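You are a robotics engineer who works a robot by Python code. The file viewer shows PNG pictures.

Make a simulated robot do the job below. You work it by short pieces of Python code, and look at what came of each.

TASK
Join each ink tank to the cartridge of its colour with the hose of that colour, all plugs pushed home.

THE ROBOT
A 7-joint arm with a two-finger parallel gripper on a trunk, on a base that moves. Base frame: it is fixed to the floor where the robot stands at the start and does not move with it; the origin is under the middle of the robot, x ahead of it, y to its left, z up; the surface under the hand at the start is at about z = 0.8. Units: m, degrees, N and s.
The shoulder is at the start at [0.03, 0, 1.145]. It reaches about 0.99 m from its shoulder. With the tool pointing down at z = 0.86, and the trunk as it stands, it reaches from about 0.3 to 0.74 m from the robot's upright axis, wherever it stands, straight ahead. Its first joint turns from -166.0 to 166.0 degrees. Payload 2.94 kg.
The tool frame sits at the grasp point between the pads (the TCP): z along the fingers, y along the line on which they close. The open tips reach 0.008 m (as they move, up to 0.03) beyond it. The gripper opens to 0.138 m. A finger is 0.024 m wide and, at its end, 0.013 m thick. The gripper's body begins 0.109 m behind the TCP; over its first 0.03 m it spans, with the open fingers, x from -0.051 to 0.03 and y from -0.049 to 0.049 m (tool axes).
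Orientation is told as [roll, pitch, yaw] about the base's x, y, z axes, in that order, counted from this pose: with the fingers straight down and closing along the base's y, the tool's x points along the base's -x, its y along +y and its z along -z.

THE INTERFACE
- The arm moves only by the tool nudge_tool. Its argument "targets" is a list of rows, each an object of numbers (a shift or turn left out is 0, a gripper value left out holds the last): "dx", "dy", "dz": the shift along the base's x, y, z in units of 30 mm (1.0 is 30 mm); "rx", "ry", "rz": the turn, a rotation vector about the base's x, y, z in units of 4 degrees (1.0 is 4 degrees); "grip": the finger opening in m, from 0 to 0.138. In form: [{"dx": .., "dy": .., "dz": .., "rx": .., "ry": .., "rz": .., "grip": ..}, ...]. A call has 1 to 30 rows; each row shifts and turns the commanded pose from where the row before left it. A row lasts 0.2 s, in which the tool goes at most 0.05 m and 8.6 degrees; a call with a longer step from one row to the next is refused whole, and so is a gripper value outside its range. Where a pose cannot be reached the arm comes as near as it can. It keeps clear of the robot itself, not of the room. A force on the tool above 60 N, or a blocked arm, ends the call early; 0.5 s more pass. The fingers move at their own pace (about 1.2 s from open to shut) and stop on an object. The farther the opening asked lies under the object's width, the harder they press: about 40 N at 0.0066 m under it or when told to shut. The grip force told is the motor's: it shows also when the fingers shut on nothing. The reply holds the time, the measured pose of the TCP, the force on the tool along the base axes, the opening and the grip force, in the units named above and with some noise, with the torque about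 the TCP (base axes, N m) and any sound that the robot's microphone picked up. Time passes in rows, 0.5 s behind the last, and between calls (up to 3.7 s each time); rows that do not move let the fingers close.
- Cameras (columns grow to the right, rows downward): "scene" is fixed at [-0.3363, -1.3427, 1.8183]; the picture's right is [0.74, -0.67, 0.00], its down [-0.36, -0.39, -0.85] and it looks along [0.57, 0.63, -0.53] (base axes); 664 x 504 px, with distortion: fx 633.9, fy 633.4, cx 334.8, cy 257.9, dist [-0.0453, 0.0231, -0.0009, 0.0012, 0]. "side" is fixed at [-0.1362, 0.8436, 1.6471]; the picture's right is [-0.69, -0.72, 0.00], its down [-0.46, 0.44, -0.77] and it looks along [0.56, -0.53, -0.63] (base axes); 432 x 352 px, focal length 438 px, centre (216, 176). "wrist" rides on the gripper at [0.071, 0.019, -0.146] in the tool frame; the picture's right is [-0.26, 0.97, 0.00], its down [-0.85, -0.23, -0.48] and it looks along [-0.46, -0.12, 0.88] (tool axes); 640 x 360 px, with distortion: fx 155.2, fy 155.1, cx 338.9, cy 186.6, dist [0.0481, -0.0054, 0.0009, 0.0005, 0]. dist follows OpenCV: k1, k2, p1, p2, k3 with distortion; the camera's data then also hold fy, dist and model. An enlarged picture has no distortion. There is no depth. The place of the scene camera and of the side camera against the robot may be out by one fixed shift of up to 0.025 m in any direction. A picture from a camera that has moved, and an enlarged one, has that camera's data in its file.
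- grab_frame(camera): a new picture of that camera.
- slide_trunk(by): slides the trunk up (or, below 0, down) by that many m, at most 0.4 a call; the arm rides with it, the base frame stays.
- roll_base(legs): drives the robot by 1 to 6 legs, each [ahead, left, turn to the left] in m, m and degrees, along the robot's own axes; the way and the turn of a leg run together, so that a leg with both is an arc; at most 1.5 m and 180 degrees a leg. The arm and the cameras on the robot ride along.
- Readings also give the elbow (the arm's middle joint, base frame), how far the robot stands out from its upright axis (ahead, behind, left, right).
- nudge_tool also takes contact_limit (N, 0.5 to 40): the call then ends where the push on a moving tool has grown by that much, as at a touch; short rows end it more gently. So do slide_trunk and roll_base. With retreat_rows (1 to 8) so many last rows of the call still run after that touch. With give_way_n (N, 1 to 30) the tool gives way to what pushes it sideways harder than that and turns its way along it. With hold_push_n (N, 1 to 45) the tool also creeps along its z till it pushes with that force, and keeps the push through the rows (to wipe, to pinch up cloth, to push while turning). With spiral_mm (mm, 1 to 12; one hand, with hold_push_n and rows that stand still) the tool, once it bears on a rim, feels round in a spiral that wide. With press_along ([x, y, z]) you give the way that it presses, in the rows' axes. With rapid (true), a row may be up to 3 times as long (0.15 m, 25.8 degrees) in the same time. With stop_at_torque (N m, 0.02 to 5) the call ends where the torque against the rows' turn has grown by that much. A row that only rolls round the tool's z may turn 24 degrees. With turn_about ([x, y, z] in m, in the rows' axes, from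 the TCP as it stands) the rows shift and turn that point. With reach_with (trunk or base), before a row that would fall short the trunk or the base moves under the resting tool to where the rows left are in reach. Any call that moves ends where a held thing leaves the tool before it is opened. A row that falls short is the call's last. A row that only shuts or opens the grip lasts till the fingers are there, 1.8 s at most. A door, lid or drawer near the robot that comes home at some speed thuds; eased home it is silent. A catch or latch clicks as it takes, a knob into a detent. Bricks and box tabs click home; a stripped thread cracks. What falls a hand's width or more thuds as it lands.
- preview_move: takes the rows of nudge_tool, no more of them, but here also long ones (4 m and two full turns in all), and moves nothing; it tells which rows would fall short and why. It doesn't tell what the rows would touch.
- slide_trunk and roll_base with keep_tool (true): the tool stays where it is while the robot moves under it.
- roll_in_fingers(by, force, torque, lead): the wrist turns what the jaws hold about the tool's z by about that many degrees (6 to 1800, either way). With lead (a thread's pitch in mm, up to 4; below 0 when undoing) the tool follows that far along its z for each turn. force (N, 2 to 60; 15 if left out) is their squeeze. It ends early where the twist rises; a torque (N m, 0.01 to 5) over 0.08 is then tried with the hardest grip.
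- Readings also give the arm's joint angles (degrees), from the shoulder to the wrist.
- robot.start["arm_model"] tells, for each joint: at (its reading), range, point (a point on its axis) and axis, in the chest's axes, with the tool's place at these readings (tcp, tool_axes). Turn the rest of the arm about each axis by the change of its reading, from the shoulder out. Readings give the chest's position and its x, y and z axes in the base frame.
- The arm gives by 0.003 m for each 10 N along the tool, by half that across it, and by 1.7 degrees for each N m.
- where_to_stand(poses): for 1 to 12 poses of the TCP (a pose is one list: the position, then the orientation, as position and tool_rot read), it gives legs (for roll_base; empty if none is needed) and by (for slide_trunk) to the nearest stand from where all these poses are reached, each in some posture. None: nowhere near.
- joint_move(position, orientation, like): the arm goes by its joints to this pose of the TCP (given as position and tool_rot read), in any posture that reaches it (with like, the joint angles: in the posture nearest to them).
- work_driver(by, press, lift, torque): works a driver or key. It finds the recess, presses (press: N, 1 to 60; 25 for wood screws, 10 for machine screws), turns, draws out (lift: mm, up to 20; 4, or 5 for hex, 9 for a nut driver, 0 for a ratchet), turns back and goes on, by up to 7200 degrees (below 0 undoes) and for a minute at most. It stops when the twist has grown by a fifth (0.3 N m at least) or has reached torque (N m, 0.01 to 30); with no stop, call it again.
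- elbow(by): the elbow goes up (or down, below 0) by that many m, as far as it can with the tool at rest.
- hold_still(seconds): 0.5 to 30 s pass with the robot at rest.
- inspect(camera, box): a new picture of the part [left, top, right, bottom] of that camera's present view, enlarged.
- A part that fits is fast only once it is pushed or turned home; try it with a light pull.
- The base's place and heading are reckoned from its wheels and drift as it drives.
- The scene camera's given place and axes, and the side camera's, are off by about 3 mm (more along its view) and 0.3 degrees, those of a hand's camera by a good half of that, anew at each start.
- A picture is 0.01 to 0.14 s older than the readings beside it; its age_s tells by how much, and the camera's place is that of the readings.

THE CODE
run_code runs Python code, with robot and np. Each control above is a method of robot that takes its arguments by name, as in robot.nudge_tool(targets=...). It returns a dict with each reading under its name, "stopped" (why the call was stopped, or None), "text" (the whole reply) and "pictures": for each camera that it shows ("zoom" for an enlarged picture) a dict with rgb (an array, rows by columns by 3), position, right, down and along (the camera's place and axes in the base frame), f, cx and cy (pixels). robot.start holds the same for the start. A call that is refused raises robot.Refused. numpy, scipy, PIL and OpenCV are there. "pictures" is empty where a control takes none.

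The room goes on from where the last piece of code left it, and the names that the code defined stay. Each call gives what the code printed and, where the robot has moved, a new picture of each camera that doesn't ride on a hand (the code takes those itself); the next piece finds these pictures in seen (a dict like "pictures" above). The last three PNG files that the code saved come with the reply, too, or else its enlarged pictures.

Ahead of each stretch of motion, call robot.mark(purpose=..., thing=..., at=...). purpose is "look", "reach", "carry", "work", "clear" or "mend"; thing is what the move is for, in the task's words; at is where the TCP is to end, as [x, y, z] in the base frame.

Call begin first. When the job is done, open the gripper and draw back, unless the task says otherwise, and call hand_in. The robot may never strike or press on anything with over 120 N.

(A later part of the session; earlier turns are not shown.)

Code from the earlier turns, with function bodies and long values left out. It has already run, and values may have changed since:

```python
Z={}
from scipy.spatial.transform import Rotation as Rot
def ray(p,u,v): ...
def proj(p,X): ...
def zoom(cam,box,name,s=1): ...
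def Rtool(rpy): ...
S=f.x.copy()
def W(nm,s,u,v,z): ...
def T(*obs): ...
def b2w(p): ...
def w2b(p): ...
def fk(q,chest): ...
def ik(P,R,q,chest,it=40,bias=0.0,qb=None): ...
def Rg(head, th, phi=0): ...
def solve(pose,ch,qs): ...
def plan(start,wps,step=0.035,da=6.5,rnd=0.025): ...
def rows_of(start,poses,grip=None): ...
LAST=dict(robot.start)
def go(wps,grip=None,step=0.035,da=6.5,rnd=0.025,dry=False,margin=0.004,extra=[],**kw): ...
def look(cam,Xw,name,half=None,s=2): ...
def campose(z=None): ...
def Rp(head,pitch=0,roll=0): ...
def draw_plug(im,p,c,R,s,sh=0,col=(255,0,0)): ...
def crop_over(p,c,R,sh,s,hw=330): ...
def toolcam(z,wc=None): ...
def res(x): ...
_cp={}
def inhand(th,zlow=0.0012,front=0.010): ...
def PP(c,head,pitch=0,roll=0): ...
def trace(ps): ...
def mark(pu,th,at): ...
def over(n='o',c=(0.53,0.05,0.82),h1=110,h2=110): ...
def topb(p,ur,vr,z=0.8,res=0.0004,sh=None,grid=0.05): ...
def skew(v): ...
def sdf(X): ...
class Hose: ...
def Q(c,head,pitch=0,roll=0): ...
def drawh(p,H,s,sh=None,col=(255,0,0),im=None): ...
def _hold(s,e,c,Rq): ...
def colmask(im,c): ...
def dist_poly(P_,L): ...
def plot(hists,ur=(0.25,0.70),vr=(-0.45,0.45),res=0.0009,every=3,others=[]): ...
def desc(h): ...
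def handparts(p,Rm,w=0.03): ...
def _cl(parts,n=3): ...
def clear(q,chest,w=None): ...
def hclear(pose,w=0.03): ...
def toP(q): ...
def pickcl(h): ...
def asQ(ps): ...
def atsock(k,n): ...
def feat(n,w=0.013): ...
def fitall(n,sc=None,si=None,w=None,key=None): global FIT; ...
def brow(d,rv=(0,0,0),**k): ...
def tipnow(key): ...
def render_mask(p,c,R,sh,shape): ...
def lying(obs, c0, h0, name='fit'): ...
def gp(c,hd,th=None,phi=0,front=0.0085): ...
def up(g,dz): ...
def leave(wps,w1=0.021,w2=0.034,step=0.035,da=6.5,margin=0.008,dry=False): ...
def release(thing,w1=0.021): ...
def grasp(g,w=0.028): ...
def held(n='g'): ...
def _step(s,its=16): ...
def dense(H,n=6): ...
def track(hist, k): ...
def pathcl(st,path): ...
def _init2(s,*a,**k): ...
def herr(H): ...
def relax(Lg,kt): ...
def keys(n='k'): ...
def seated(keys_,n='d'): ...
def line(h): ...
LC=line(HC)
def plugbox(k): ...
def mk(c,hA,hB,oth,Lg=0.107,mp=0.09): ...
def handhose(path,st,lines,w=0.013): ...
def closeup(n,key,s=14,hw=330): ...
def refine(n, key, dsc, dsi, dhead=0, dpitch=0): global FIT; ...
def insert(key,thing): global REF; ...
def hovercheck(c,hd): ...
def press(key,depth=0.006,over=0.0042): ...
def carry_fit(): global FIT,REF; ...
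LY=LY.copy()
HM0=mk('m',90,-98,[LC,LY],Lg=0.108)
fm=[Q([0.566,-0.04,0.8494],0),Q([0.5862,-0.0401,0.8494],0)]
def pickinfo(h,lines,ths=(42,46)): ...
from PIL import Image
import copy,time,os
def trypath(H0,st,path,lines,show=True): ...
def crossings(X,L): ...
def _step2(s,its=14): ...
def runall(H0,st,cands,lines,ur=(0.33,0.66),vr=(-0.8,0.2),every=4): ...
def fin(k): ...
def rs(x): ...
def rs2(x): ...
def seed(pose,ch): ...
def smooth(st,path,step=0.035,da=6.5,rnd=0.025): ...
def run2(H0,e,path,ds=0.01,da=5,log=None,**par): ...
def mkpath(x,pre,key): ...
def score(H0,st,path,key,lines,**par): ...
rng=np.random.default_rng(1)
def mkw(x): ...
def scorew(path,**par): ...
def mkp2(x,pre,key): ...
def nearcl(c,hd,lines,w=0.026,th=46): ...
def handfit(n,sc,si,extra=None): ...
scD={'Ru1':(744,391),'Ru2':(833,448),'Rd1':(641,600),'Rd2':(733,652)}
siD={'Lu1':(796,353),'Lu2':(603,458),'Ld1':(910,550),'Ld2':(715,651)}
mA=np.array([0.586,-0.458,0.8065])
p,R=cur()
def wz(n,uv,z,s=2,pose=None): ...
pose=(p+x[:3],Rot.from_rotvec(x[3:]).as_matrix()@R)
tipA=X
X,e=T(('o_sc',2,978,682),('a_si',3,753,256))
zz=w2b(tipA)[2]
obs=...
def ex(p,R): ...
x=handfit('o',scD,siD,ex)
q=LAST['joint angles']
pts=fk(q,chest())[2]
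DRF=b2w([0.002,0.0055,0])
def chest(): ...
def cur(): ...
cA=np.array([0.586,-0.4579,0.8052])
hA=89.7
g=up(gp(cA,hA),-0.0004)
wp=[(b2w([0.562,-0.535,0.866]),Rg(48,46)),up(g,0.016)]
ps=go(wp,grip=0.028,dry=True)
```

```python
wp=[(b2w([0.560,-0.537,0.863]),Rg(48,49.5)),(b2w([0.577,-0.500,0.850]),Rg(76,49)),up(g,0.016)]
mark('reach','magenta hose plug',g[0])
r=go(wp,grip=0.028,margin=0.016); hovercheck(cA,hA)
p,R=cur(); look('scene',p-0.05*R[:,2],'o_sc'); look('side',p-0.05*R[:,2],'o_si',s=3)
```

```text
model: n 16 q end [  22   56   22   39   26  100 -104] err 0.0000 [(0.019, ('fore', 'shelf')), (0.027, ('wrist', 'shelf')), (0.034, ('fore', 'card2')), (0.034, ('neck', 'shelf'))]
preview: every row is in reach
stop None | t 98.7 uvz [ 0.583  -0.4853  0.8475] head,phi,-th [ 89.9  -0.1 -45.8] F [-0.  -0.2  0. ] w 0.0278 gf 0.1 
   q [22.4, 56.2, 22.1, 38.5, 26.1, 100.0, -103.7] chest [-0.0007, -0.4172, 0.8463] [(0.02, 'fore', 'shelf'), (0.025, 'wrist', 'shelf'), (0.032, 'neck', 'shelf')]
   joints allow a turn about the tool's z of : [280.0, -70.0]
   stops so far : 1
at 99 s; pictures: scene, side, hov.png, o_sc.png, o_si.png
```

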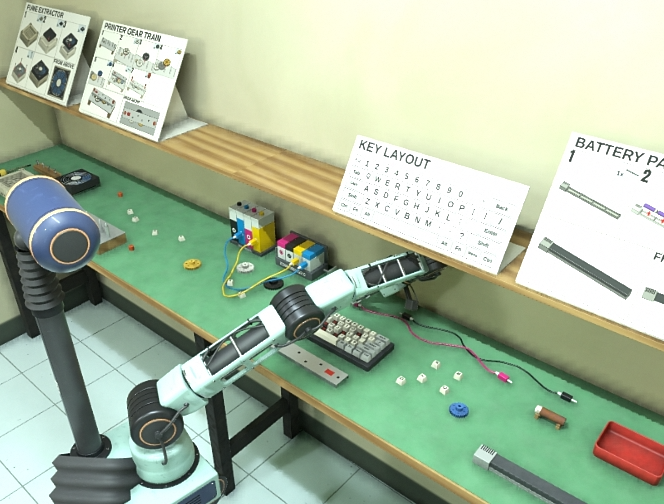

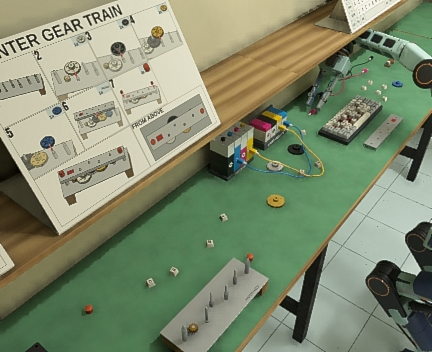

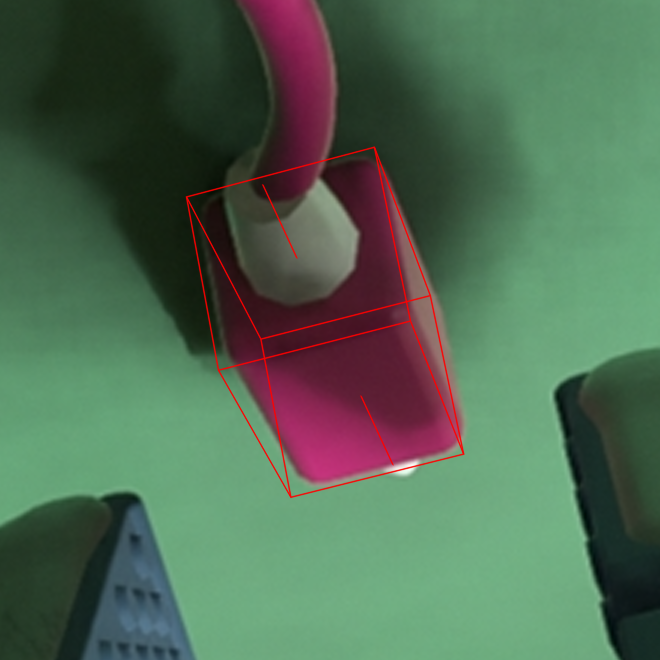

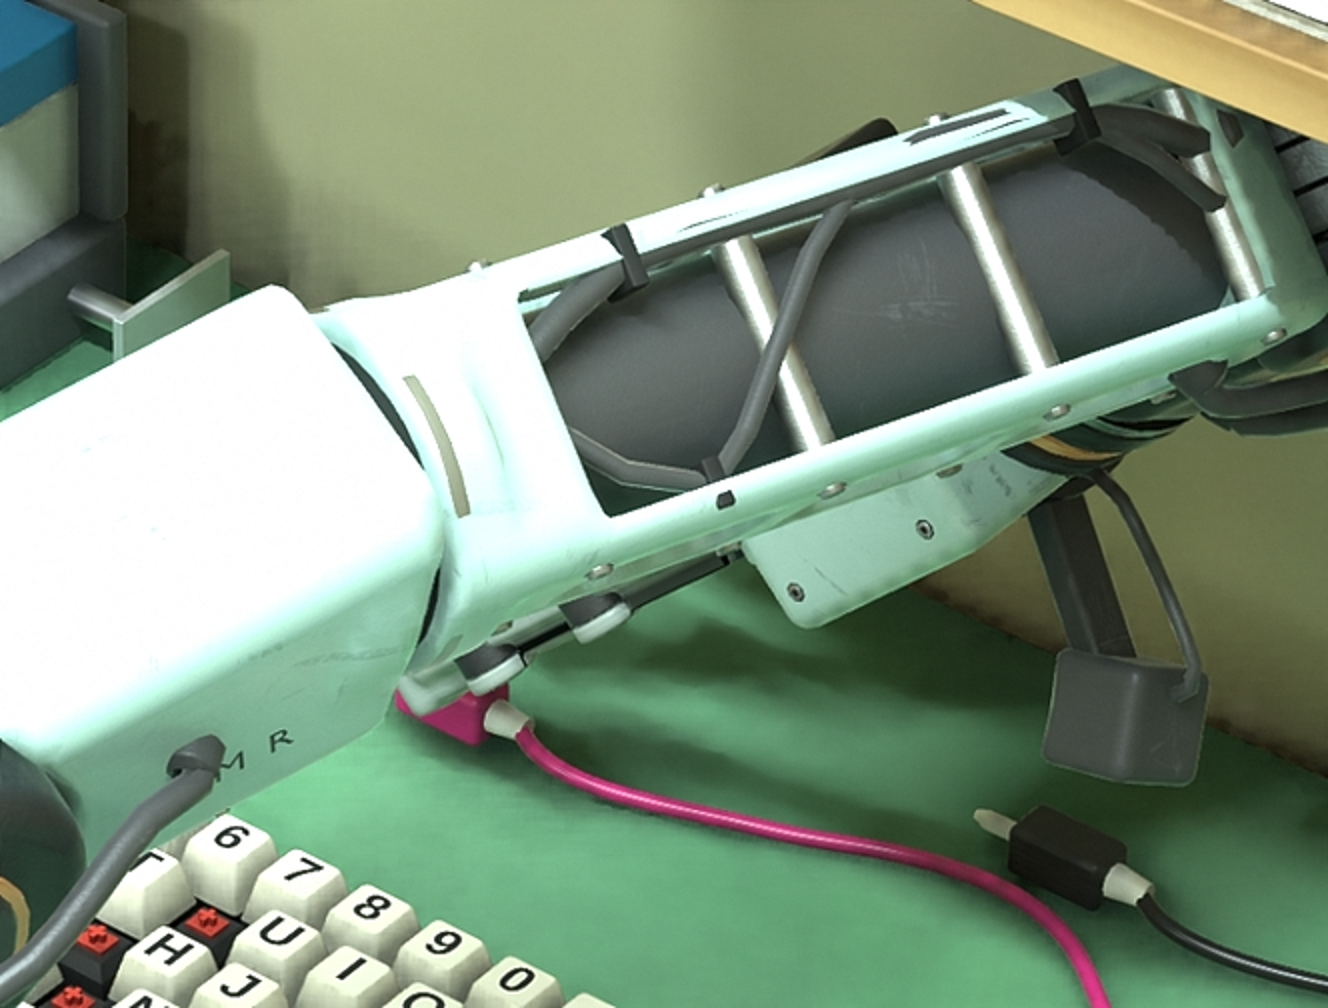

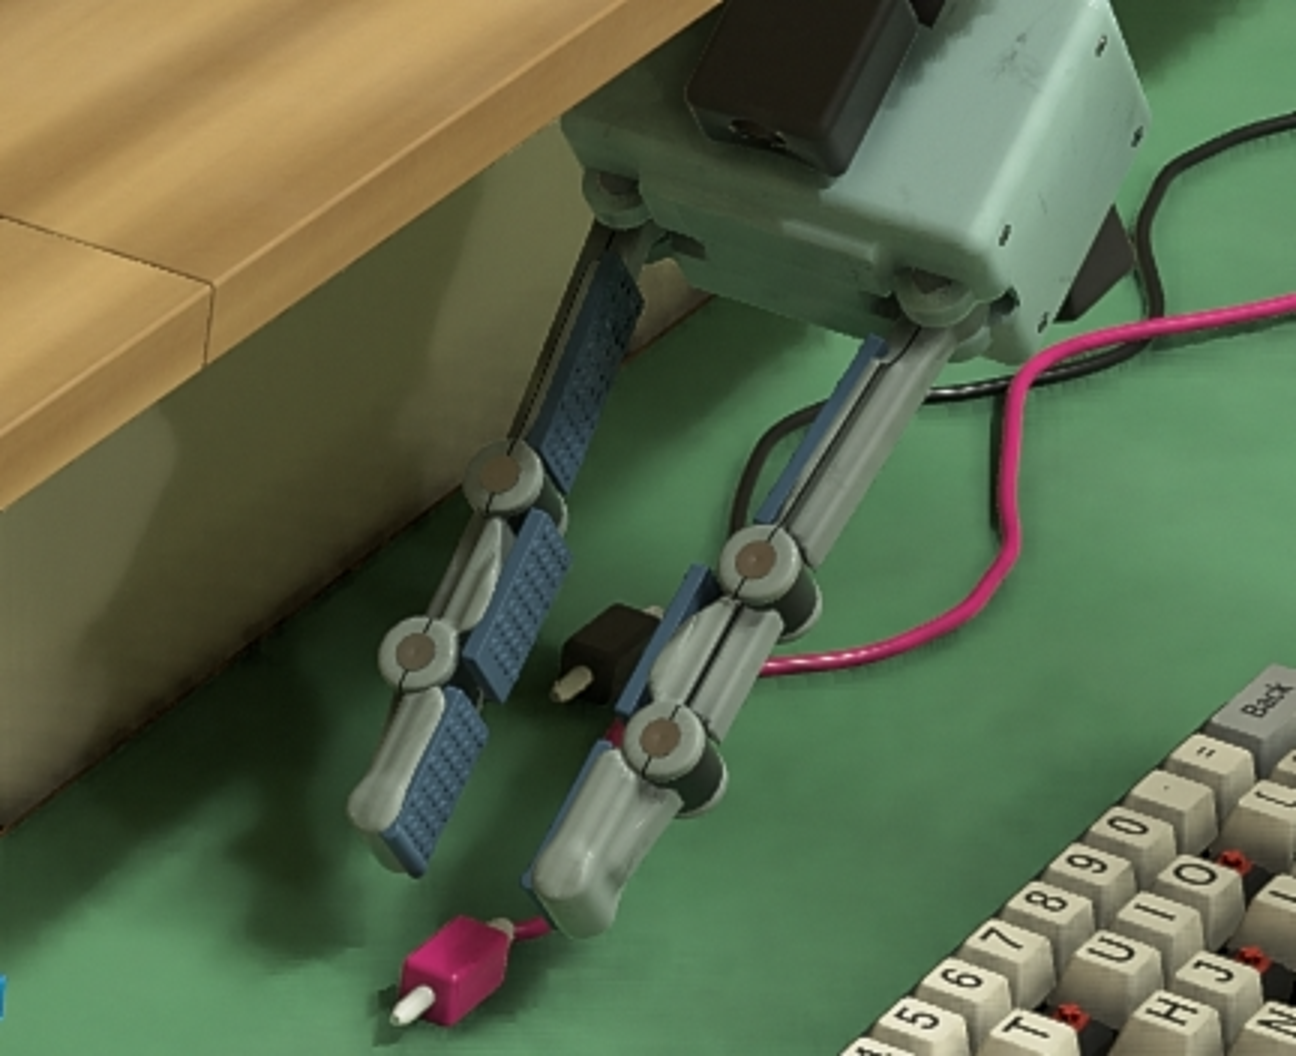

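```python
cA=cA+[-0.0004,-0.0002,0]; g=up(gp(cA,hA),-0.0004)
r=grasp(g); held()
```

```text
model: n 4 q end [  23   56   22   42   26   98 -105] err 0.0000 [(0.022, ('fore', 'shelf')), (0.028, ('wrist', 'shelf')), (0.035, ('neck', 'shelf')), (0.041, ('fore', 'card2'))]
preview: every row is in reach
stop None | t 99.9 uvz [ 0.5844 -0.4876  0.8296] head,phi,-th [ 89.6   0.1 -46.4] F [ 1.  -0.1  0.1] w 0.0278 gf 0.0 
   q [22.9, 57.1, 22.1, 40.1, 26.0, 98.5, -105.1] chest [-0.0007, -0.4172, 0.8463] [(0.035, 'fore', 'shelf'), (0.044, 'wrist', 'shelf'), (0.046, 'knuckle', 'keyb')]
   joints allow a turn about the tool's z of : [280.0, -70.0]
   stops so far : 1
stop None | t 100.7 uvz [ 0.5844 -0.4875  0.8296] head,phi,-th [ 89.6   0.1 -46.4] F [0.4 0.6 0.1] w 0.0131 gf 39.7 
   q [22.9, 57.1, 22.1, 40.1, 26.0, 98.5, -105.1] chest [-0.0007, -0.4172, 0.8462] [(0.035, 'fore', 'shelf'), (0.044, 'wrist', 'shelf'), (0.05, 'fore', 'card2')]
   mean force : [-0.2, 0.05, 0.06]
   joints allow a turn about the tool's z of : [280.0, -70.0]
   stops so far : 1
at 101 s; pictures: scene, side, fit.png
```

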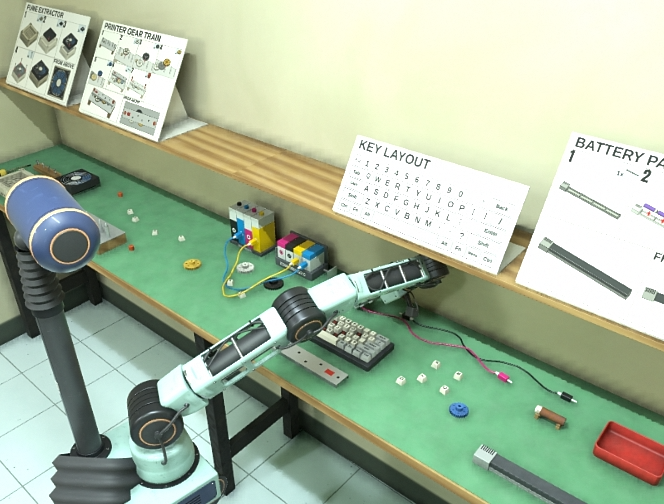

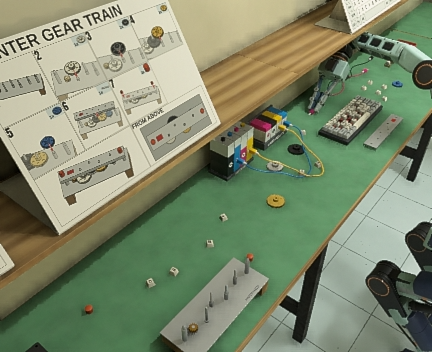

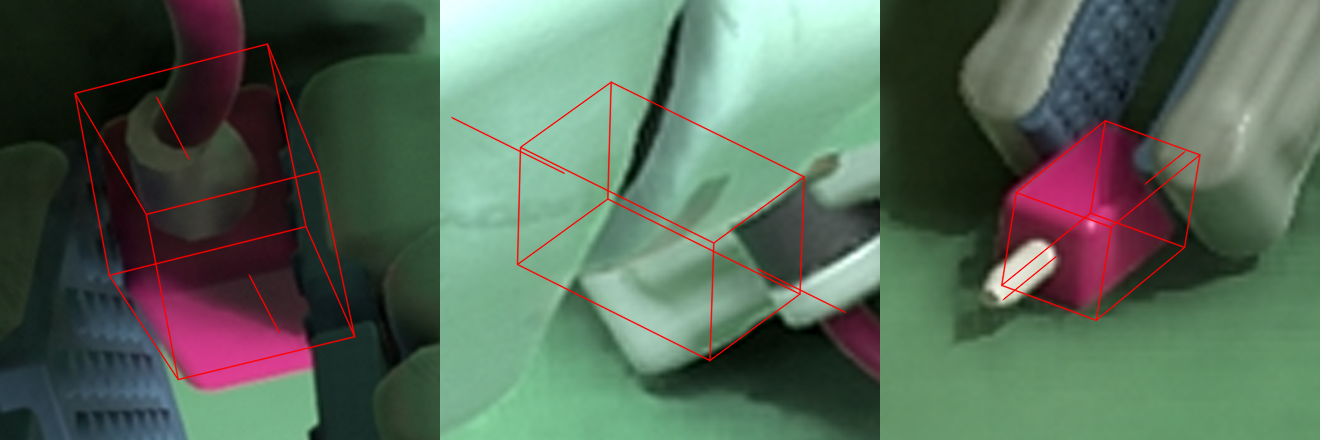

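```python
HOLD0=inhand(46,0.0012,0.0088); HOLD=(HOLD0[0]+HOLD0[1]@[0.0022,0,0.0007],HOLD0[1]); held()
xm=[0.507,0.933,85,0.47,-0.048,0.99,56,0.325,0.003,1.0,12,0,0,0.007,0]
prem=[Q([0.584,-0.453,0.818],89,2,-2),Q([0.575,-0.42,0.843],88,7,-20),Q([0.545,-0.33,0.89],87,6,-34)]
pm=mkp2(xm,prem,'Tm')[:-3]+[Q([0.515,-0.036,0.905],0),Q([0.549,-0.04,0.869],0),Q([0.565,-0.0401,0.849],0)]
PS=plan(cur(),[toP(q) for q in pm]); print(len(PS)); trace(PS)
for par in ({},{'mu':1.0},{'mu':0.45,'ks':1.15}):
    h,hist,md=run2(HM0,'A',asQ(PS)+fm[1:],**par); print(par,desc(h),md)
```

```text
33
[ 0.585 -0.453  0.813] wr [ 0.574 -0.678  1.02 ] [  25   54   23   46   27   95 -108] [(0.03, 'fore', 'shelf'), (0.042, 'wrist', 'shelf')]
[ 0.582 -0.444  0.823] wr [ 0.551 -0.674  1.022] [  28   49   25   56   30   88 -113] [(0.026, 'fore', 'shelf'), (0.04, 'fore', 'card2')]
[ 0.579 -0.432  0.833] wr [ 0.523 -0.667  1.021] [  32   44   28   66   34   81 -119] [(0.029, 'fore', 'shelf'), (0.041, 'wrist', 'shelf')]
[ 0.574 -0.417  0.843] wr [ 0.497 -0.655  1.019] [  35   39   30   76   38   74 -126] [(0.035, 'fore', 'shelf'), (0.042, 'cam', 'keys')]
[ 0.566 -0.394  0.856] wr [ 0.471 -0.631  1.024] [  38   34   33   84   42   68 -132] [(0.039, 'fore', 'shelf'), (0.04, 'wrist', 'shelf')]
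[ 0.557 -0.365  0.871] wr [ 0.445 -0.599  1.033] [  40   28   36   92   47   63 -137] [(0.041, 'fore', 'shelf'), (0.041, 'wrist', 'shelf')]
[ 0.547 -0.336  0.886] wr [ 0.423 -0.567  1.042] [  42   23   39   99   52   59 -141] [(0.048, 'fore', 'shelf'), (0.048, 'wrist', 'shelf')]
[ 0.539 -0.304  0.897] wr [ 0.411 -0.533  1.054] [  41   19   41  102   55   56 -141] [(0.05, 'fore', 'shelf'), (0.05, 'wrist', 'shelf')]
[ 0.53  -0.272  0.907] wr [ 0.406 -0.5    1.068] [  39   16   42  103   56   55 -137] [(0.041, 'body', 'shelf'), (0.048, 'fore', 'shelf')]
[ 0.522 -0.24   0.916] wr [ 0.401 -0.466  1.083] [  36   14   43  104   55   53 -131] [(0.032, 'body', 'shelf'), (0.047, 'fore', 'shelf')]
[ 0.514 -0.208  0.925] wr [ 0.397 -0.432  1.097] [  33   11   44  104   55   52 -125] [(0.027, 'body', 'shelf'), (0.045, 'neck', 'shelf')]
[ 0.506 -0.177  0.935] wr [ 0.388 -0.397  1.112] [  30    9   45  104   53   49 -118] [(0.025, 'body', 'shelf'), (0.044, 'neck', 'shelf')]
[ 0.499 -0.15   0.946] wr [ 0.374 -0.361  1.128] [  27    6   46  104   52   46 -107] [(0.025, 'body', 'shelf'), (0.048, 'neck', 'shelf')]
[ 0.492 -0.124  0.957] wr [ 0.358 -0.324  1.146] [ 24   3  47 103  47  43 -93] [(0.024, 'body', 'shelf'), (0.056, 'neck', 'shelf')]
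[ 0.485 -0.098  0.968] wr [ 0.343 -0.286  1.164] [ 20   2  48 101  40  40 -76] [(0.025, 'body', 'shelf'), (0.055, 'knuckle', 'shelf')]
[ 0.477 -0.073  0.979] wr [ 0.329 -0.248  1.182] [ 16   2  50  98  28  38 -57] [(0.032, 'body', 'shelf'), (0.052, 'knuckle', 'shelf')]
[ 0.466 -0.052  0.988] wr [ 0.311 -0.214  1.195] [ 12   1  52  96  17  38 -38] [(0.045, 'body', 'shelf'), (0.058, 'knuckle', 'shelf')]
[ 0.448 -0.04   0.991] wr [ 0.282 -0.189  1.2  ] [ 10  -1  53  97  10  37 -23] [(0.068, 'body', 'shelf'), (0.074, 'knuckle', 'shelf')]
[ 0.428 -0.032  0.993] wr [ 0.249 -0.166  1.202] [10 -5 56 99  3 37 -8] [(0.093, 'knuckle', 'shelf'), (0.095, 'body', 'shelf')]
[ 0.407 -0.025  0.995] wr [ 0.217 -0.142  1.203] [ 11  -8  61 100  -3  38   7] [(0.109, 'knuckle', 'shelf'), (0.123, 'body', 'shelf')]
[ 0.387 -0.018  0.996] wr [ 0.187 -0.118  1.205] [ 15 -11  67  99  -8  41  20] [(0.127, 'knuckle', 'shelf'), (0.15, 'body', 'shelf')]
[ 0.366 -0.01   0.997] wr [ 0.159 -0.092  1.207] [ 19 -15  73  98 -10  45  30] [(0.147, 'knuckle', 'shelf'), (0.178, 'body', 'shelf')]
[ 0.346 -0.004  0.998] wr [ 0.134 -0.067  1.209] [ 24 -19  79  96  -9  49  38] [(0.167, 'knuckle', 'shelf'), (0.203, 'body', 'shelf')]
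[ 0.341 -0.001  0.994] wr [ 0.126 -0.048  1.207] [ 29 -22  83  94  -8  52  43] [(0.175, 'knuckle', 'shelf'), (0.213, 'body', 'shelf')]
[ 0.36  -0.004  0.983] wr [ 0.144 -0.042  1.195] [ 36 -23  88  93  -7  51  44] [(0.164, 'knuckle', 'shelf'), (0.196, 'body', 'shelf')]
[ 0.39  -0.01   0.967] wr [ 0.173 -0.04   1.18 ] [ 44 -24  93  93  -6  48  44] [(0.15, 'knuckle', 'shelf'), (0.168, 'body', 'shelf')]
[ 0.421 -0.017  0.952] wr [ 0.203 -0.039  1.165] [ 53 -26  98  92  -4  46  43] [(0.139, 'body', 'shelf'), (0.141, 'knuckle', 'shelf')]
[ 0.452 -0.023  0.937] wr [ 0.233 -0.038  1.149] [ 61 -28 103  91  -2  44  41] [(0.112, 'body', 'shelf'), (0.13, 'knuckle', 'shelf')]
[ 0.483 -0.029  0.921] wr [ 0.263 -0.037  1.134] [ 69 -30 107  89   1  43  40] [(0.089, 'body', 'shelf'), (0.121, 'body', 'bracket')]
[ 0.512 -0.035  0.903] wr [ 0.292 -0.037  1.116] [ 76 -33 111  87   4  41  39] [(0.078, 'body', 'shelf'), (0.099, 'knuckle', 'tanks')]
[ 0.537 -0.038  0.88 ] wr [ 0.318 -0.039  1.093] [ 82 -36 115  86   6  39  38] [(0.07, 'knuckle', 'Tc'), (0.07, 'knuckle', 'Ty')]
[ 0.556 -0.04   0.86 ] wr [ 0.337 -0.04   1.072] [ 86 -38 117  86   8  36  36] [(0.042, 'knuckle', 'Tc'), (0.042, 'knuckle', 'Ty')]
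[ 0.565 -0.04   0.849] wr [ 0.346 -0.04   1.062] [ 88 -39 119  85   9  35  36] [(0.028, 'knuckle', 'Tc'), (0.028, 'knuckle', 'Ty')]
{} (array([ 0.433, -0.291,  0.806]), array([-51.,  -5.,   7.])) {'kb': -0.0, 'M': 0.01, 'P': 0.025}
{'mu': 1.0} (array([ 0.451, -0.288,  0.806]), array([-40.,  -5.,  10.])) {'kb': 0.001, 'M': 0.008, 'P': 0.024}
{'mu': 0.45, 'ks': 1.15} (array([ 0.363, -0.316,  0.806]), array([-81.,  -4.,   5.])) {'kb': -0.0, 'M': 0.01, 'P': 0.024}
at 101 s; pictures: fit.png
```

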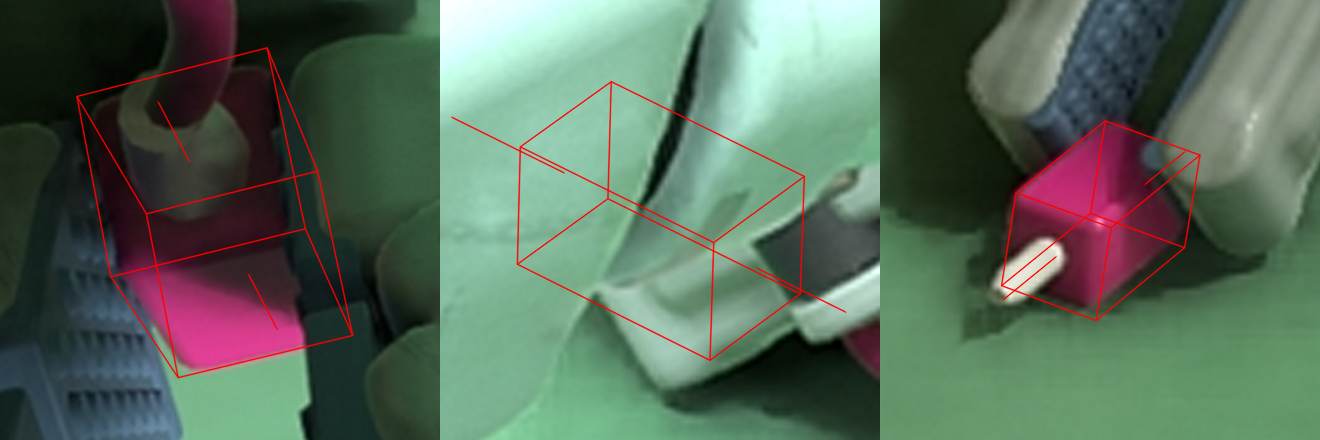

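```python
def qtrace(ps,q=None,ch=None,show=True):
    q=np.array(LAST['joint angles'] if q is None else q,float); ch=ch or chest(); o=[];ex=[];cl=[]
    for p,R in ps:
        q,e=ik(p,R,q,ch); o.append(q.copy()); ex.append(fk(q,ch)[2][3]-ch[:3]); cl.append(clear(q,ch)[0])
    if show:
        for i in range(0,len(o),2): print(i,np.round(o[i]).astype(int),ex[i].round(3),cl[i])
    return np.array(o),np.array(ex),cl
qs,ex,cl=qtrace(PS,show=False)
for k in (0,7,11):
    qk_,e=solve(PS[k],chest(),qs[k])
    for _ in range(4): qk_,e=solve(PS[k],chest(),qk_)
    print('recentre at',k,qk_.round()); qtrace(PS[k:],qk_)
print(robot.preview_move(targets=rows_of(cur(),PS)[:30])['text'])
```

```text
recentre at 0 [  16.   52.    0.   46.   44.   99. -114.]
0 [  16   52    0   46   44   99 -114] [ 0.324 -0.084  0.193] (0.027, 'fore', 'shelf')
2 [  18   41    3   66   49   87 -127] [ 0.28  -0.082  0.248] (0.025, 'fore', 'shelf')
4 [  20   30    6   84   56   76 -140] [ 0.231 -0.068  0.293] (0.037, 'fore', 'shelf')
6 [  18   19    9   99   63   67 -147] [ 0.175 -0.042  0.328] (0.048, 'fore', 'shelf')
8 [  13   13   11  103   64   61 -141] [ 0.141 -0.019  0.344] (0.041, 'body', 'shelf')
10 [   7    9   14  104   61   56 -129] [ 0.118 -0.003  0.351] (0.027, 'body', 'shelf')
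12 [   1    4   17  104   55   48 -109] [0.09  0.009 0.356] (0.025, 'body', 'shelf')
14 [ -6   1  21 101  41  40 -77] [0.068 0.016 0.359] (0.025, 'body', 'shelf')
16 [-13   1  26  96  18  38 -39] [0.062 0.023 0.359] (0.045, 'body', 'shelf')
18 [-17  -3  31  99  -2  37  -4] [0.035 0.02  0.361] (0.093, 'knuckle', 'shelf')
20 [-18  -5  41  99 -23  43  31] [0.019 0.02  0.361] (0.127, 'knuckle', 'shelf')
22 [-21  -1  51  96 -39  57  60] [0.033 0.03  0.36 ] (0.167, 'knuckle', 'shelf')
24 [-23   6  54  93 -48  64  73] [0.07  0.047 0.356] (0.164, 'knuckle', 'shelf')
26 [-23  13  51  92 -55  63  77] [0.111 0.063 0.347] (0.139, 'body', 'shelf')
28 [-24  20  47  89 -61  62  80] [0.153 0.081 0.33 ] (0.089, 'body', 'shelf')
30 [-24  27  44  86 -67  59  82] [0.19  0.097 0.309] (0.07, 'knuckle', 'Tc')
32 [-24  31  42  85 -70  56  83] [0.21  0.106 0.295] (0.028, 'knuckle', 'Tc')
recentre at 7 [   7.   15.    0.  102.   66.   66. -147.]
0 [   7   15    0  102   66   66 -147] [ 0.157 -0.017  0.338] (0.05, 'fore', 'shelf')
2 [   1   10    3  104   64   60 -136] [ 0.128 -0.001  0.348] (0.032, 'body', 'shelf')
4 [  -5    7    6  104   60   54 -121] [0.104 0.01  0.354] (0.025, 'body', 'shelf')
6 [-12   2   9 103  50  44 -95] [0.076 0.015 0.358] (0.024, 'body', 'shelf')
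8 [-19   1  14  98  30  39 -58] [0.065 0.021 0.359] (0.032, 'body', 'shelf')
10 [-25  -1  19  97   8  37 -21] [0.05  0.021 0.36 ] (0.068, 'body', 'shelf')
12 [-28  -4  26 100 -15  39  16] [0.028 0.016 0.361] (0.109, 'knuckle', 'shelf')
14 [-30  -3  36  98 -33  49  47] [0.026 0.021 0.361] (0.147, 'knuckle', 'shelf')
16 [-34   2  43  94 -44  62  68] [0.048 0.039 0.359] (0.175, 'knuckle', 'shelf')
18 [-33   8  41  93 -49  61  73] [0.079 0.058 0.354] (0.15, 'knuckle', 'shelf')
20 [-32  14  38  91 -54  59  76] [0.116 0.078 0.343] (0.112, 'body', 'shelf')
22 [-31  21  35  87 -59  58  79] [0.154 0.098 0.325] (0.078, 'body', 'shelf')
24 [-31  27  32  86 -63  54  81] [0.185 0.113 0.307] (0.042, 'knuckle', 'Tc')
recentre at 11 [ -10.    7.    0.  104.   61.   54. -122.]
0 [ -10    7    0  104   61   54 -122] [0.104 0.013 0.354] (0.025, 'body', 'shelf')
2 [-17   2   4 103  51  44 -95] [0.075 0.016 0.358] (0.024, 'body', 'shelf')
4 [-24   1   9  98  30  39 -58] [0.065 0.021 0.359] (0.032, 'body', 'shelf')
6 [-30  -1  13  97   8  37 -21] [0.05  0.021 0.36 ] (0.068, 'body', 'shelf')
8 [-34  -4  21 100 -16  39  16] [0.03  0.015 0.361] (0.109, 'knuckle', 'shelf')
10 [-36  -3  30  98 -33  50  48] [0.028 0.02  0.361] (0.147, 'knuckle', 'shelf')
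12 [-40   2  36  94 -43  62  68] [0.046 0.04  0.359] (0.175, 'knuckle', 'shelf')
14 [-38   7  35  93 -48  61  73] [0.074 0.06  0.354] (0.15, 'knuckle', 'shelf')
16 [-37  13  32  91 -52  58  75] [0.108 0.081 0.344] (0.112, 'body', 'shelf')
18 [-36  20  29  87 -57  56  77] [0.145 0.102 0.327] (0.078, 'body', 'shelf')
20 [-35  26  26  86 -60  52  79] [0.175 0.119 0.309] (0.042, 'knuckle', 'Tc')
every row is in reach
at 101 s; pictures: scene, side
```

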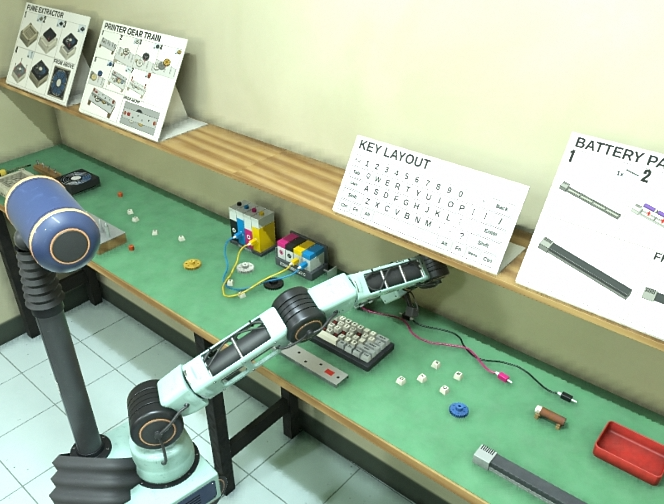

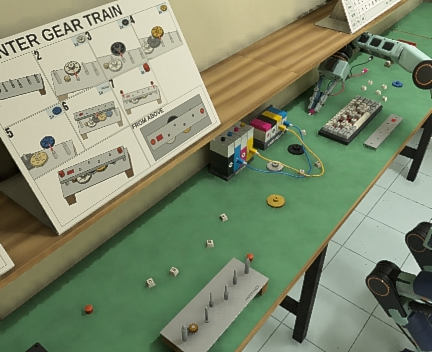

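```python
sc=seen['scene']; ch=np.array(chest())
def ony(p,uv,y):
    d=ray(p,*uv); d=d[1] if isinstance(d,tuple) else d; o=np.array(p['position'])-S; return o+d*(y-o[1])/d[1]
for nm,uv in (('head',(50,222)),('neck',(38,290)),('mast mid',(62,365)),('mast base',(90,442))):
    X=ony(sc,uv,ch[1]); print(nm,(X-ch[:3]).round(3),'m/px',((X-sc['position'])@np.array(sc['along'])/634).round(5))
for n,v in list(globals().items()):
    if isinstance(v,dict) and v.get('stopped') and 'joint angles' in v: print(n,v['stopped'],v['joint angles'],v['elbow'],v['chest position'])
print(robot.start['joint angles'],robot.start['elbow']); print(np.round(ex,3)[10:])
```

```text
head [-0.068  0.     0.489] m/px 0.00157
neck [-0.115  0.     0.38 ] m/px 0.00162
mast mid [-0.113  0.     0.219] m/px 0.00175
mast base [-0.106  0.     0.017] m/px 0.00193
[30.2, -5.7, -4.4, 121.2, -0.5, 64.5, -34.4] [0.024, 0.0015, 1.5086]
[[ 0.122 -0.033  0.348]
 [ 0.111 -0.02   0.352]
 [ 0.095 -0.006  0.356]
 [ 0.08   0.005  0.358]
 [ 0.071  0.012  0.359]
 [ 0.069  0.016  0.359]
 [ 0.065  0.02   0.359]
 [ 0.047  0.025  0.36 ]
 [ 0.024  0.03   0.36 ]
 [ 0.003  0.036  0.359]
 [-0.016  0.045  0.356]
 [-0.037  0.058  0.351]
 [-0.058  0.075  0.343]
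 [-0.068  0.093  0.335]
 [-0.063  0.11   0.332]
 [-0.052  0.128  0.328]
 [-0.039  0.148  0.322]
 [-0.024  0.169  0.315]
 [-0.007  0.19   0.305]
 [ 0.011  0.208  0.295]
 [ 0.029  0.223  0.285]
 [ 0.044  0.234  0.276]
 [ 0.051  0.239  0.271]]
at 101 s; pictures: none, as the robot has not moved
```

```python
def mkm(x):
    u4,z4,h4,p4,u5,v5,z5,h5,p5,u6,v6,z6,h6,p6=x
    return prem+[Q([u4,-0.18,z4],h4,p4,-26),Q([u5,v5,z5],h5,p5,-10*h5/60),Q([u6,v6,z6],h6,p6,0),Q([0.515,-0.04+(v6+0.04)*0.12,0.905],0),Q([0.549,-0.04,0.869],0),Q([0.565,-0.0401,0.849],0)]
x0=np.array([0.507,0.933,80,4,0.47,-0.048,0.99,45,0,0.34,0.02,1.0,0,0]); sg=np.array([0.002,0.003,6,4,0.005,0.012,0.015,10,7,0.015,0.02,0.03,14,8])
K=[];t0=time.time()
while time.time()-t0<60:
    x=x0+sg*rng.normal(size=14); ps=plan(cur(),[toP(q) for q in mkm(x)]); qs_,e_,c_=qtrace(ps,show=False); K.append((-e_[:,0].min(),len(ps),x,qs_[-1].round(),min(c_)))
K.sort(key=lambda a:a[0]); print(len(K))
for k in K[:12]: print(round(-k[0],3),k[1],k[2].round(3).tolist(),k[3],k[4])
```

```text
596
0.097 40 [0.508, 0.932, 88.956, 1.526, 0.473, -0.045, 1.012, 51.889, -13.464, 0.36, 0.001, 1.025, -23.524, 0.276] [-33.  28.  28.  85. -63.  51.  80.] (0.007, 'body', 'shelf')
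0.092 37 [0.509, 0.93, 93.066, 5.993, 0.475, -0.048, 0.993, 60.22, -14.297, 0.335, 0.047, 0.987, 1.824, -7.119] [-36.  27.  23.  85. -60.  50.  79.] (0.005, 'body', 'shelf')
0.091 37 [0.507, 0.935, 81.633, 1.188, 0.464, -0.039, 0.971, 65.181, -8.25, 0.33, 0.041, 1.043, 0.642, -21.514] [-35.  28.  25.  85. -61.  50.  80.] (0.021, 'body', 'shelf')
0.085 37 [0.507, 0.93, 89.699, 4.915, 0.481, -0.054, 0.997, 49.277, -12.094, 0.332, 0.011, 1.049, 4.481, -6.932] [-32.  28.  29.  85. -63.  52.  81.] (0.008, 'body', 'shelf')
0.083 35 [0.505, 0.932, 81.983, 2.64, 0.47, -0.054, 0.968, 53.06, -13.696, 0.333, 0.032, 0.988, 3.659, -9.538] [-32.  28.  30.  85. -64.  52.  81.] (0.019, 'body', 'shelf')
0.083 39 [0.508, 0.935, 84.989, 6.073, 0.467, -0.057, 1.008, 53.863, -13.411, 0.348, 0.029, 0.975, -18.021, 6.788] [-27.  30.  37.  85. -67.  55.  82.] (0.014, 'body', 'shelf')
0.082 36 [0.506, 0.931, 84.241, 7.79, 0.472, -0.047, 0.979, 56.515, -14.86, 0.349, 0.034, 1.012, 1.029, 1.763] [-31.  29.  31.  85. -64.  52.  81.] (0.014, 'body', 'shelf')
0.082 34 [0.506, 0.936, 82.878, 4.198, 0.471, -0.064, 0.98, 60.71, -5.739, 0.339, 0.036, 0.974, 5.665, -17.755] [-30.  29.  33.  85. -65.  53.  81.] (0.02, 'body', 'shelf')
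0.08 34 [0.51, 0.931, 79.187, 5.934, 0.473, -0.051, 0.992, 43.867, -24.284, 0.351, 0.024, 0.995, 12.353, -14.66] [-36.  28.  25.  85. -61.  50.  80.] (0.01, 'body', 'shelf')
0.079 38 [0.503, 0.932, 80.218, 11.14, 0.466, -0.041, 0.962, 67.95, -18.86, 0.361, 0.011, 0.942, -9.524, 6.118] [-30.  29.  32.  85. -65.  53.  81.] (0.016, 'body', 'shelf')
0.079 38 [0.511, 0.933, 78.901, 0.66, 0.469, -0.037, 0.964, 48.625, -8.906, 0.348, 0.043, 0.989, -20.196, -3.403] [-30.  29.  32.  85. -65.  53.  81.] (0.026, 'body', 'shelf')
0.078 38 [0.507, 0.932, 75.982, 1.906, 0.465, -0.027, 0.999, 64.656, -12.29, 0.316, 0.025, 0.993, -7.062, -5.171] [-30.  29.  33.  85. -65.  53.  81.] (0.018, 'body', 'shelf')
at 101 s; pictures: none, as the robot has not moved
```

```python
for x in ([0.506,0.933,82,3,0.468,-0.052,0.975,55,-8,0.33,0.022,0.985,5,-11],[0.506,0.933,82,2,0.468,-0.058,0.97,56,-10,0.335,0.005,0.975,6,-15],[0.506,0.933,82,2,0.468,-0.058,0.97,56,-10,0.335,-0.005,0.985,4,-15],[0.506,0.933,82,2,0.466,-0.06,0.97,56,-10,0.32,0.0,0.96,6,-15]):
    ps=plan(cur(),[toP(q) for q in mkm(x)]); qs_,e_,c_=qtrace(ps,show=False); print(x,len(ps),e_[:,0].min().round(3),qs_[-1].round(),min(c_),np.abs(np.diff(qs_,axis=0)).max(0).round())
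    for par in ({},{'mu':1.0}):
        h,hist,md=run2(HM0,'A',asQ(ps)+fm[1:],**par); c,e=desc(h); print('   ',par,c,e,md,nearcl(c,e[0],[LC,LY]))
```

```text
[0.506, 0.933, 82, 3, 0.468, -0.052, 0.975, 55, -8, 0.33, 0.022, 0.985, 5, -11] 34 0.079 [-28.  30.  36.  85. -67.  54.  82.] (0.024, 'body', 'shelf') [ 7.  6.  3. 10. 14.  7. 20.]
    {} [ 0.415 -0.281  0.806] [-55.  -5.   7.] {'kb': -0.0, 'M': 0.005, 'P': 0.026} 0.03
    {'mu': 1.0} [ 0.434 -0.277  0.806] [-43.  -5.  10.] {'kb': -0.001, 'M': 0.01, 'P': 0.027} 0.022
[0.506, 0.933, 82, 2, 0.468, -0.058, 0.97, 56, -10, 0.335, 0.005, 0.975, 6, -15] 34 0.082 [-30.  29.  33.  85. -65.  53.  81.] (0.022, 'body', 'shelf') [ 7.  6.  3. 10. 13.  7. 19.]
    {} [ 0.43  -0.295  0.806] [-52.  -5.   7.] {'kb': -0.001, 'M': 0.006, 'P': 0.027} 0.038
    {'mu': 1.0} [ 0.452 -0.291  0.806] [-40.  -5.  10.] {'kb': -0.001, 'M': 0.007, 'P': 0.027} 0.031
[0.506, 0.933, 82, 2, 0.468, -0.058, 0.97, 56, -10, 0.335, -0.005, 0.985, 4, -15] 35 0.082 [-29.  29.  34.  85. -66.  53.  82.] (0.022, 'body', 'shelf') [ 7.  5.  3. 10. 12.  7. 19.]
    {} [ 0.429 -0.294  0.806] [-52.  -5.   7.] {'kb': -0.0, 'M': 0.011, 'P': 0.024} 0.038
    {'mu': 1.0} [ 0.45  -0.29   0.806] [-40.  -5.  10.] {'kb': -0.001, 'M': 0.008, 'P': 0.024} 0.031
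[0.506, 0.933, 82, 2, 0.466, -0.06, 0.97, 56, -10, 0.32, 0.0, 0.96, 6, -15] 34 0.075 [-28.  30.  36.  85. -67.  54.  82.] (0.023, 'body', 'shelf') [ 6.  6.  3. 10. 13.  7. 19.]
    {} [ 0.43  -0.3    0.806] [-53.  -5.   7.] {'kb': -0.0, 'M': 0.011, 'P': 0.027} 0.043
    {'mu': 1.0} [ 0.449 -0.297  0.806] [-42.  -5.  10.] {'kb': -0.002, 'M': 0.008, 'P': 0.028} 0.037
at 101 s; pictures: none, as the robot has not moved
```

```python
pm=mkm([0.506,0.933,82,2,0.466,-0.060,0.97,55,-10,0.333,-0.003,0.98,4,-15])
mark('carry','magenta hose plug',toP(pm[-1])[0])
PS1=go([toP(q) for q in pm[:5]],dry=True)
r=go([toP(q) for q in pm[:5]],margin=0.018)
h1,hist,md=run2(HM0,'A',asQ(PS1)); print(desc(h1),md)
z=zoom('scene',[215,170,455,352],'ov1'); z2=zoom('side',[230,70,400,208],'ov2')
Image.fromarray(drawh(z,line(h1),2)).save('ov1.png'); Image.fromarray(drawh(z2,line(h1),3)).save('ov2.png')
```

```text
model: n 19 q end [  2   9  48  87  -2  51 -23] err 0.0000 [(0.024, ('body', 'shelf')), (0.026, ('fore', 'shelf')), (0.04, ('fore', 'card2')), (0.04, ('wrist', 'shelf'))]
preview: every row is in reach
model: n 19 q end [  2   9  48  87  -2  51 -23] err 0.0000 [(0.024, ('body', 'shelf')), (0.026, ('fore', 'shelf')), (0.04, ('fore', 'card2')), (0.04, ('wrist', 'shelf'))]
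preview: every row is in reach
stop None | t 105.0 uvz [ 0.4487 -0.0796  0.9981] head,phi,-th [ 56.6  -9.3 -35.8] F [-0.1 -0.1  0.1] w 0.0131 gf 40.1 
   q [1.2, 8.8, 47.1, 86.8, -1.7, 50.6, -23.6] chest [-0.0007, -0.4173, 0.8462] [(0.031, 'body', 'shelf'), (0.053, 'knuckle', 'shelf'), (0.063, 'body', 'bracket')]
   joints allow a turn about the tool's z of : [200.0, -180.0]
   stops so far : 1
(array([ 0.517, -0.436,  0.805]), array([-74.,  -2.,  -0.])) {'kb': -0.001, 'P': 0.026}
at 105 s; pictures: scene, side, ov1.png, ov2.png
```

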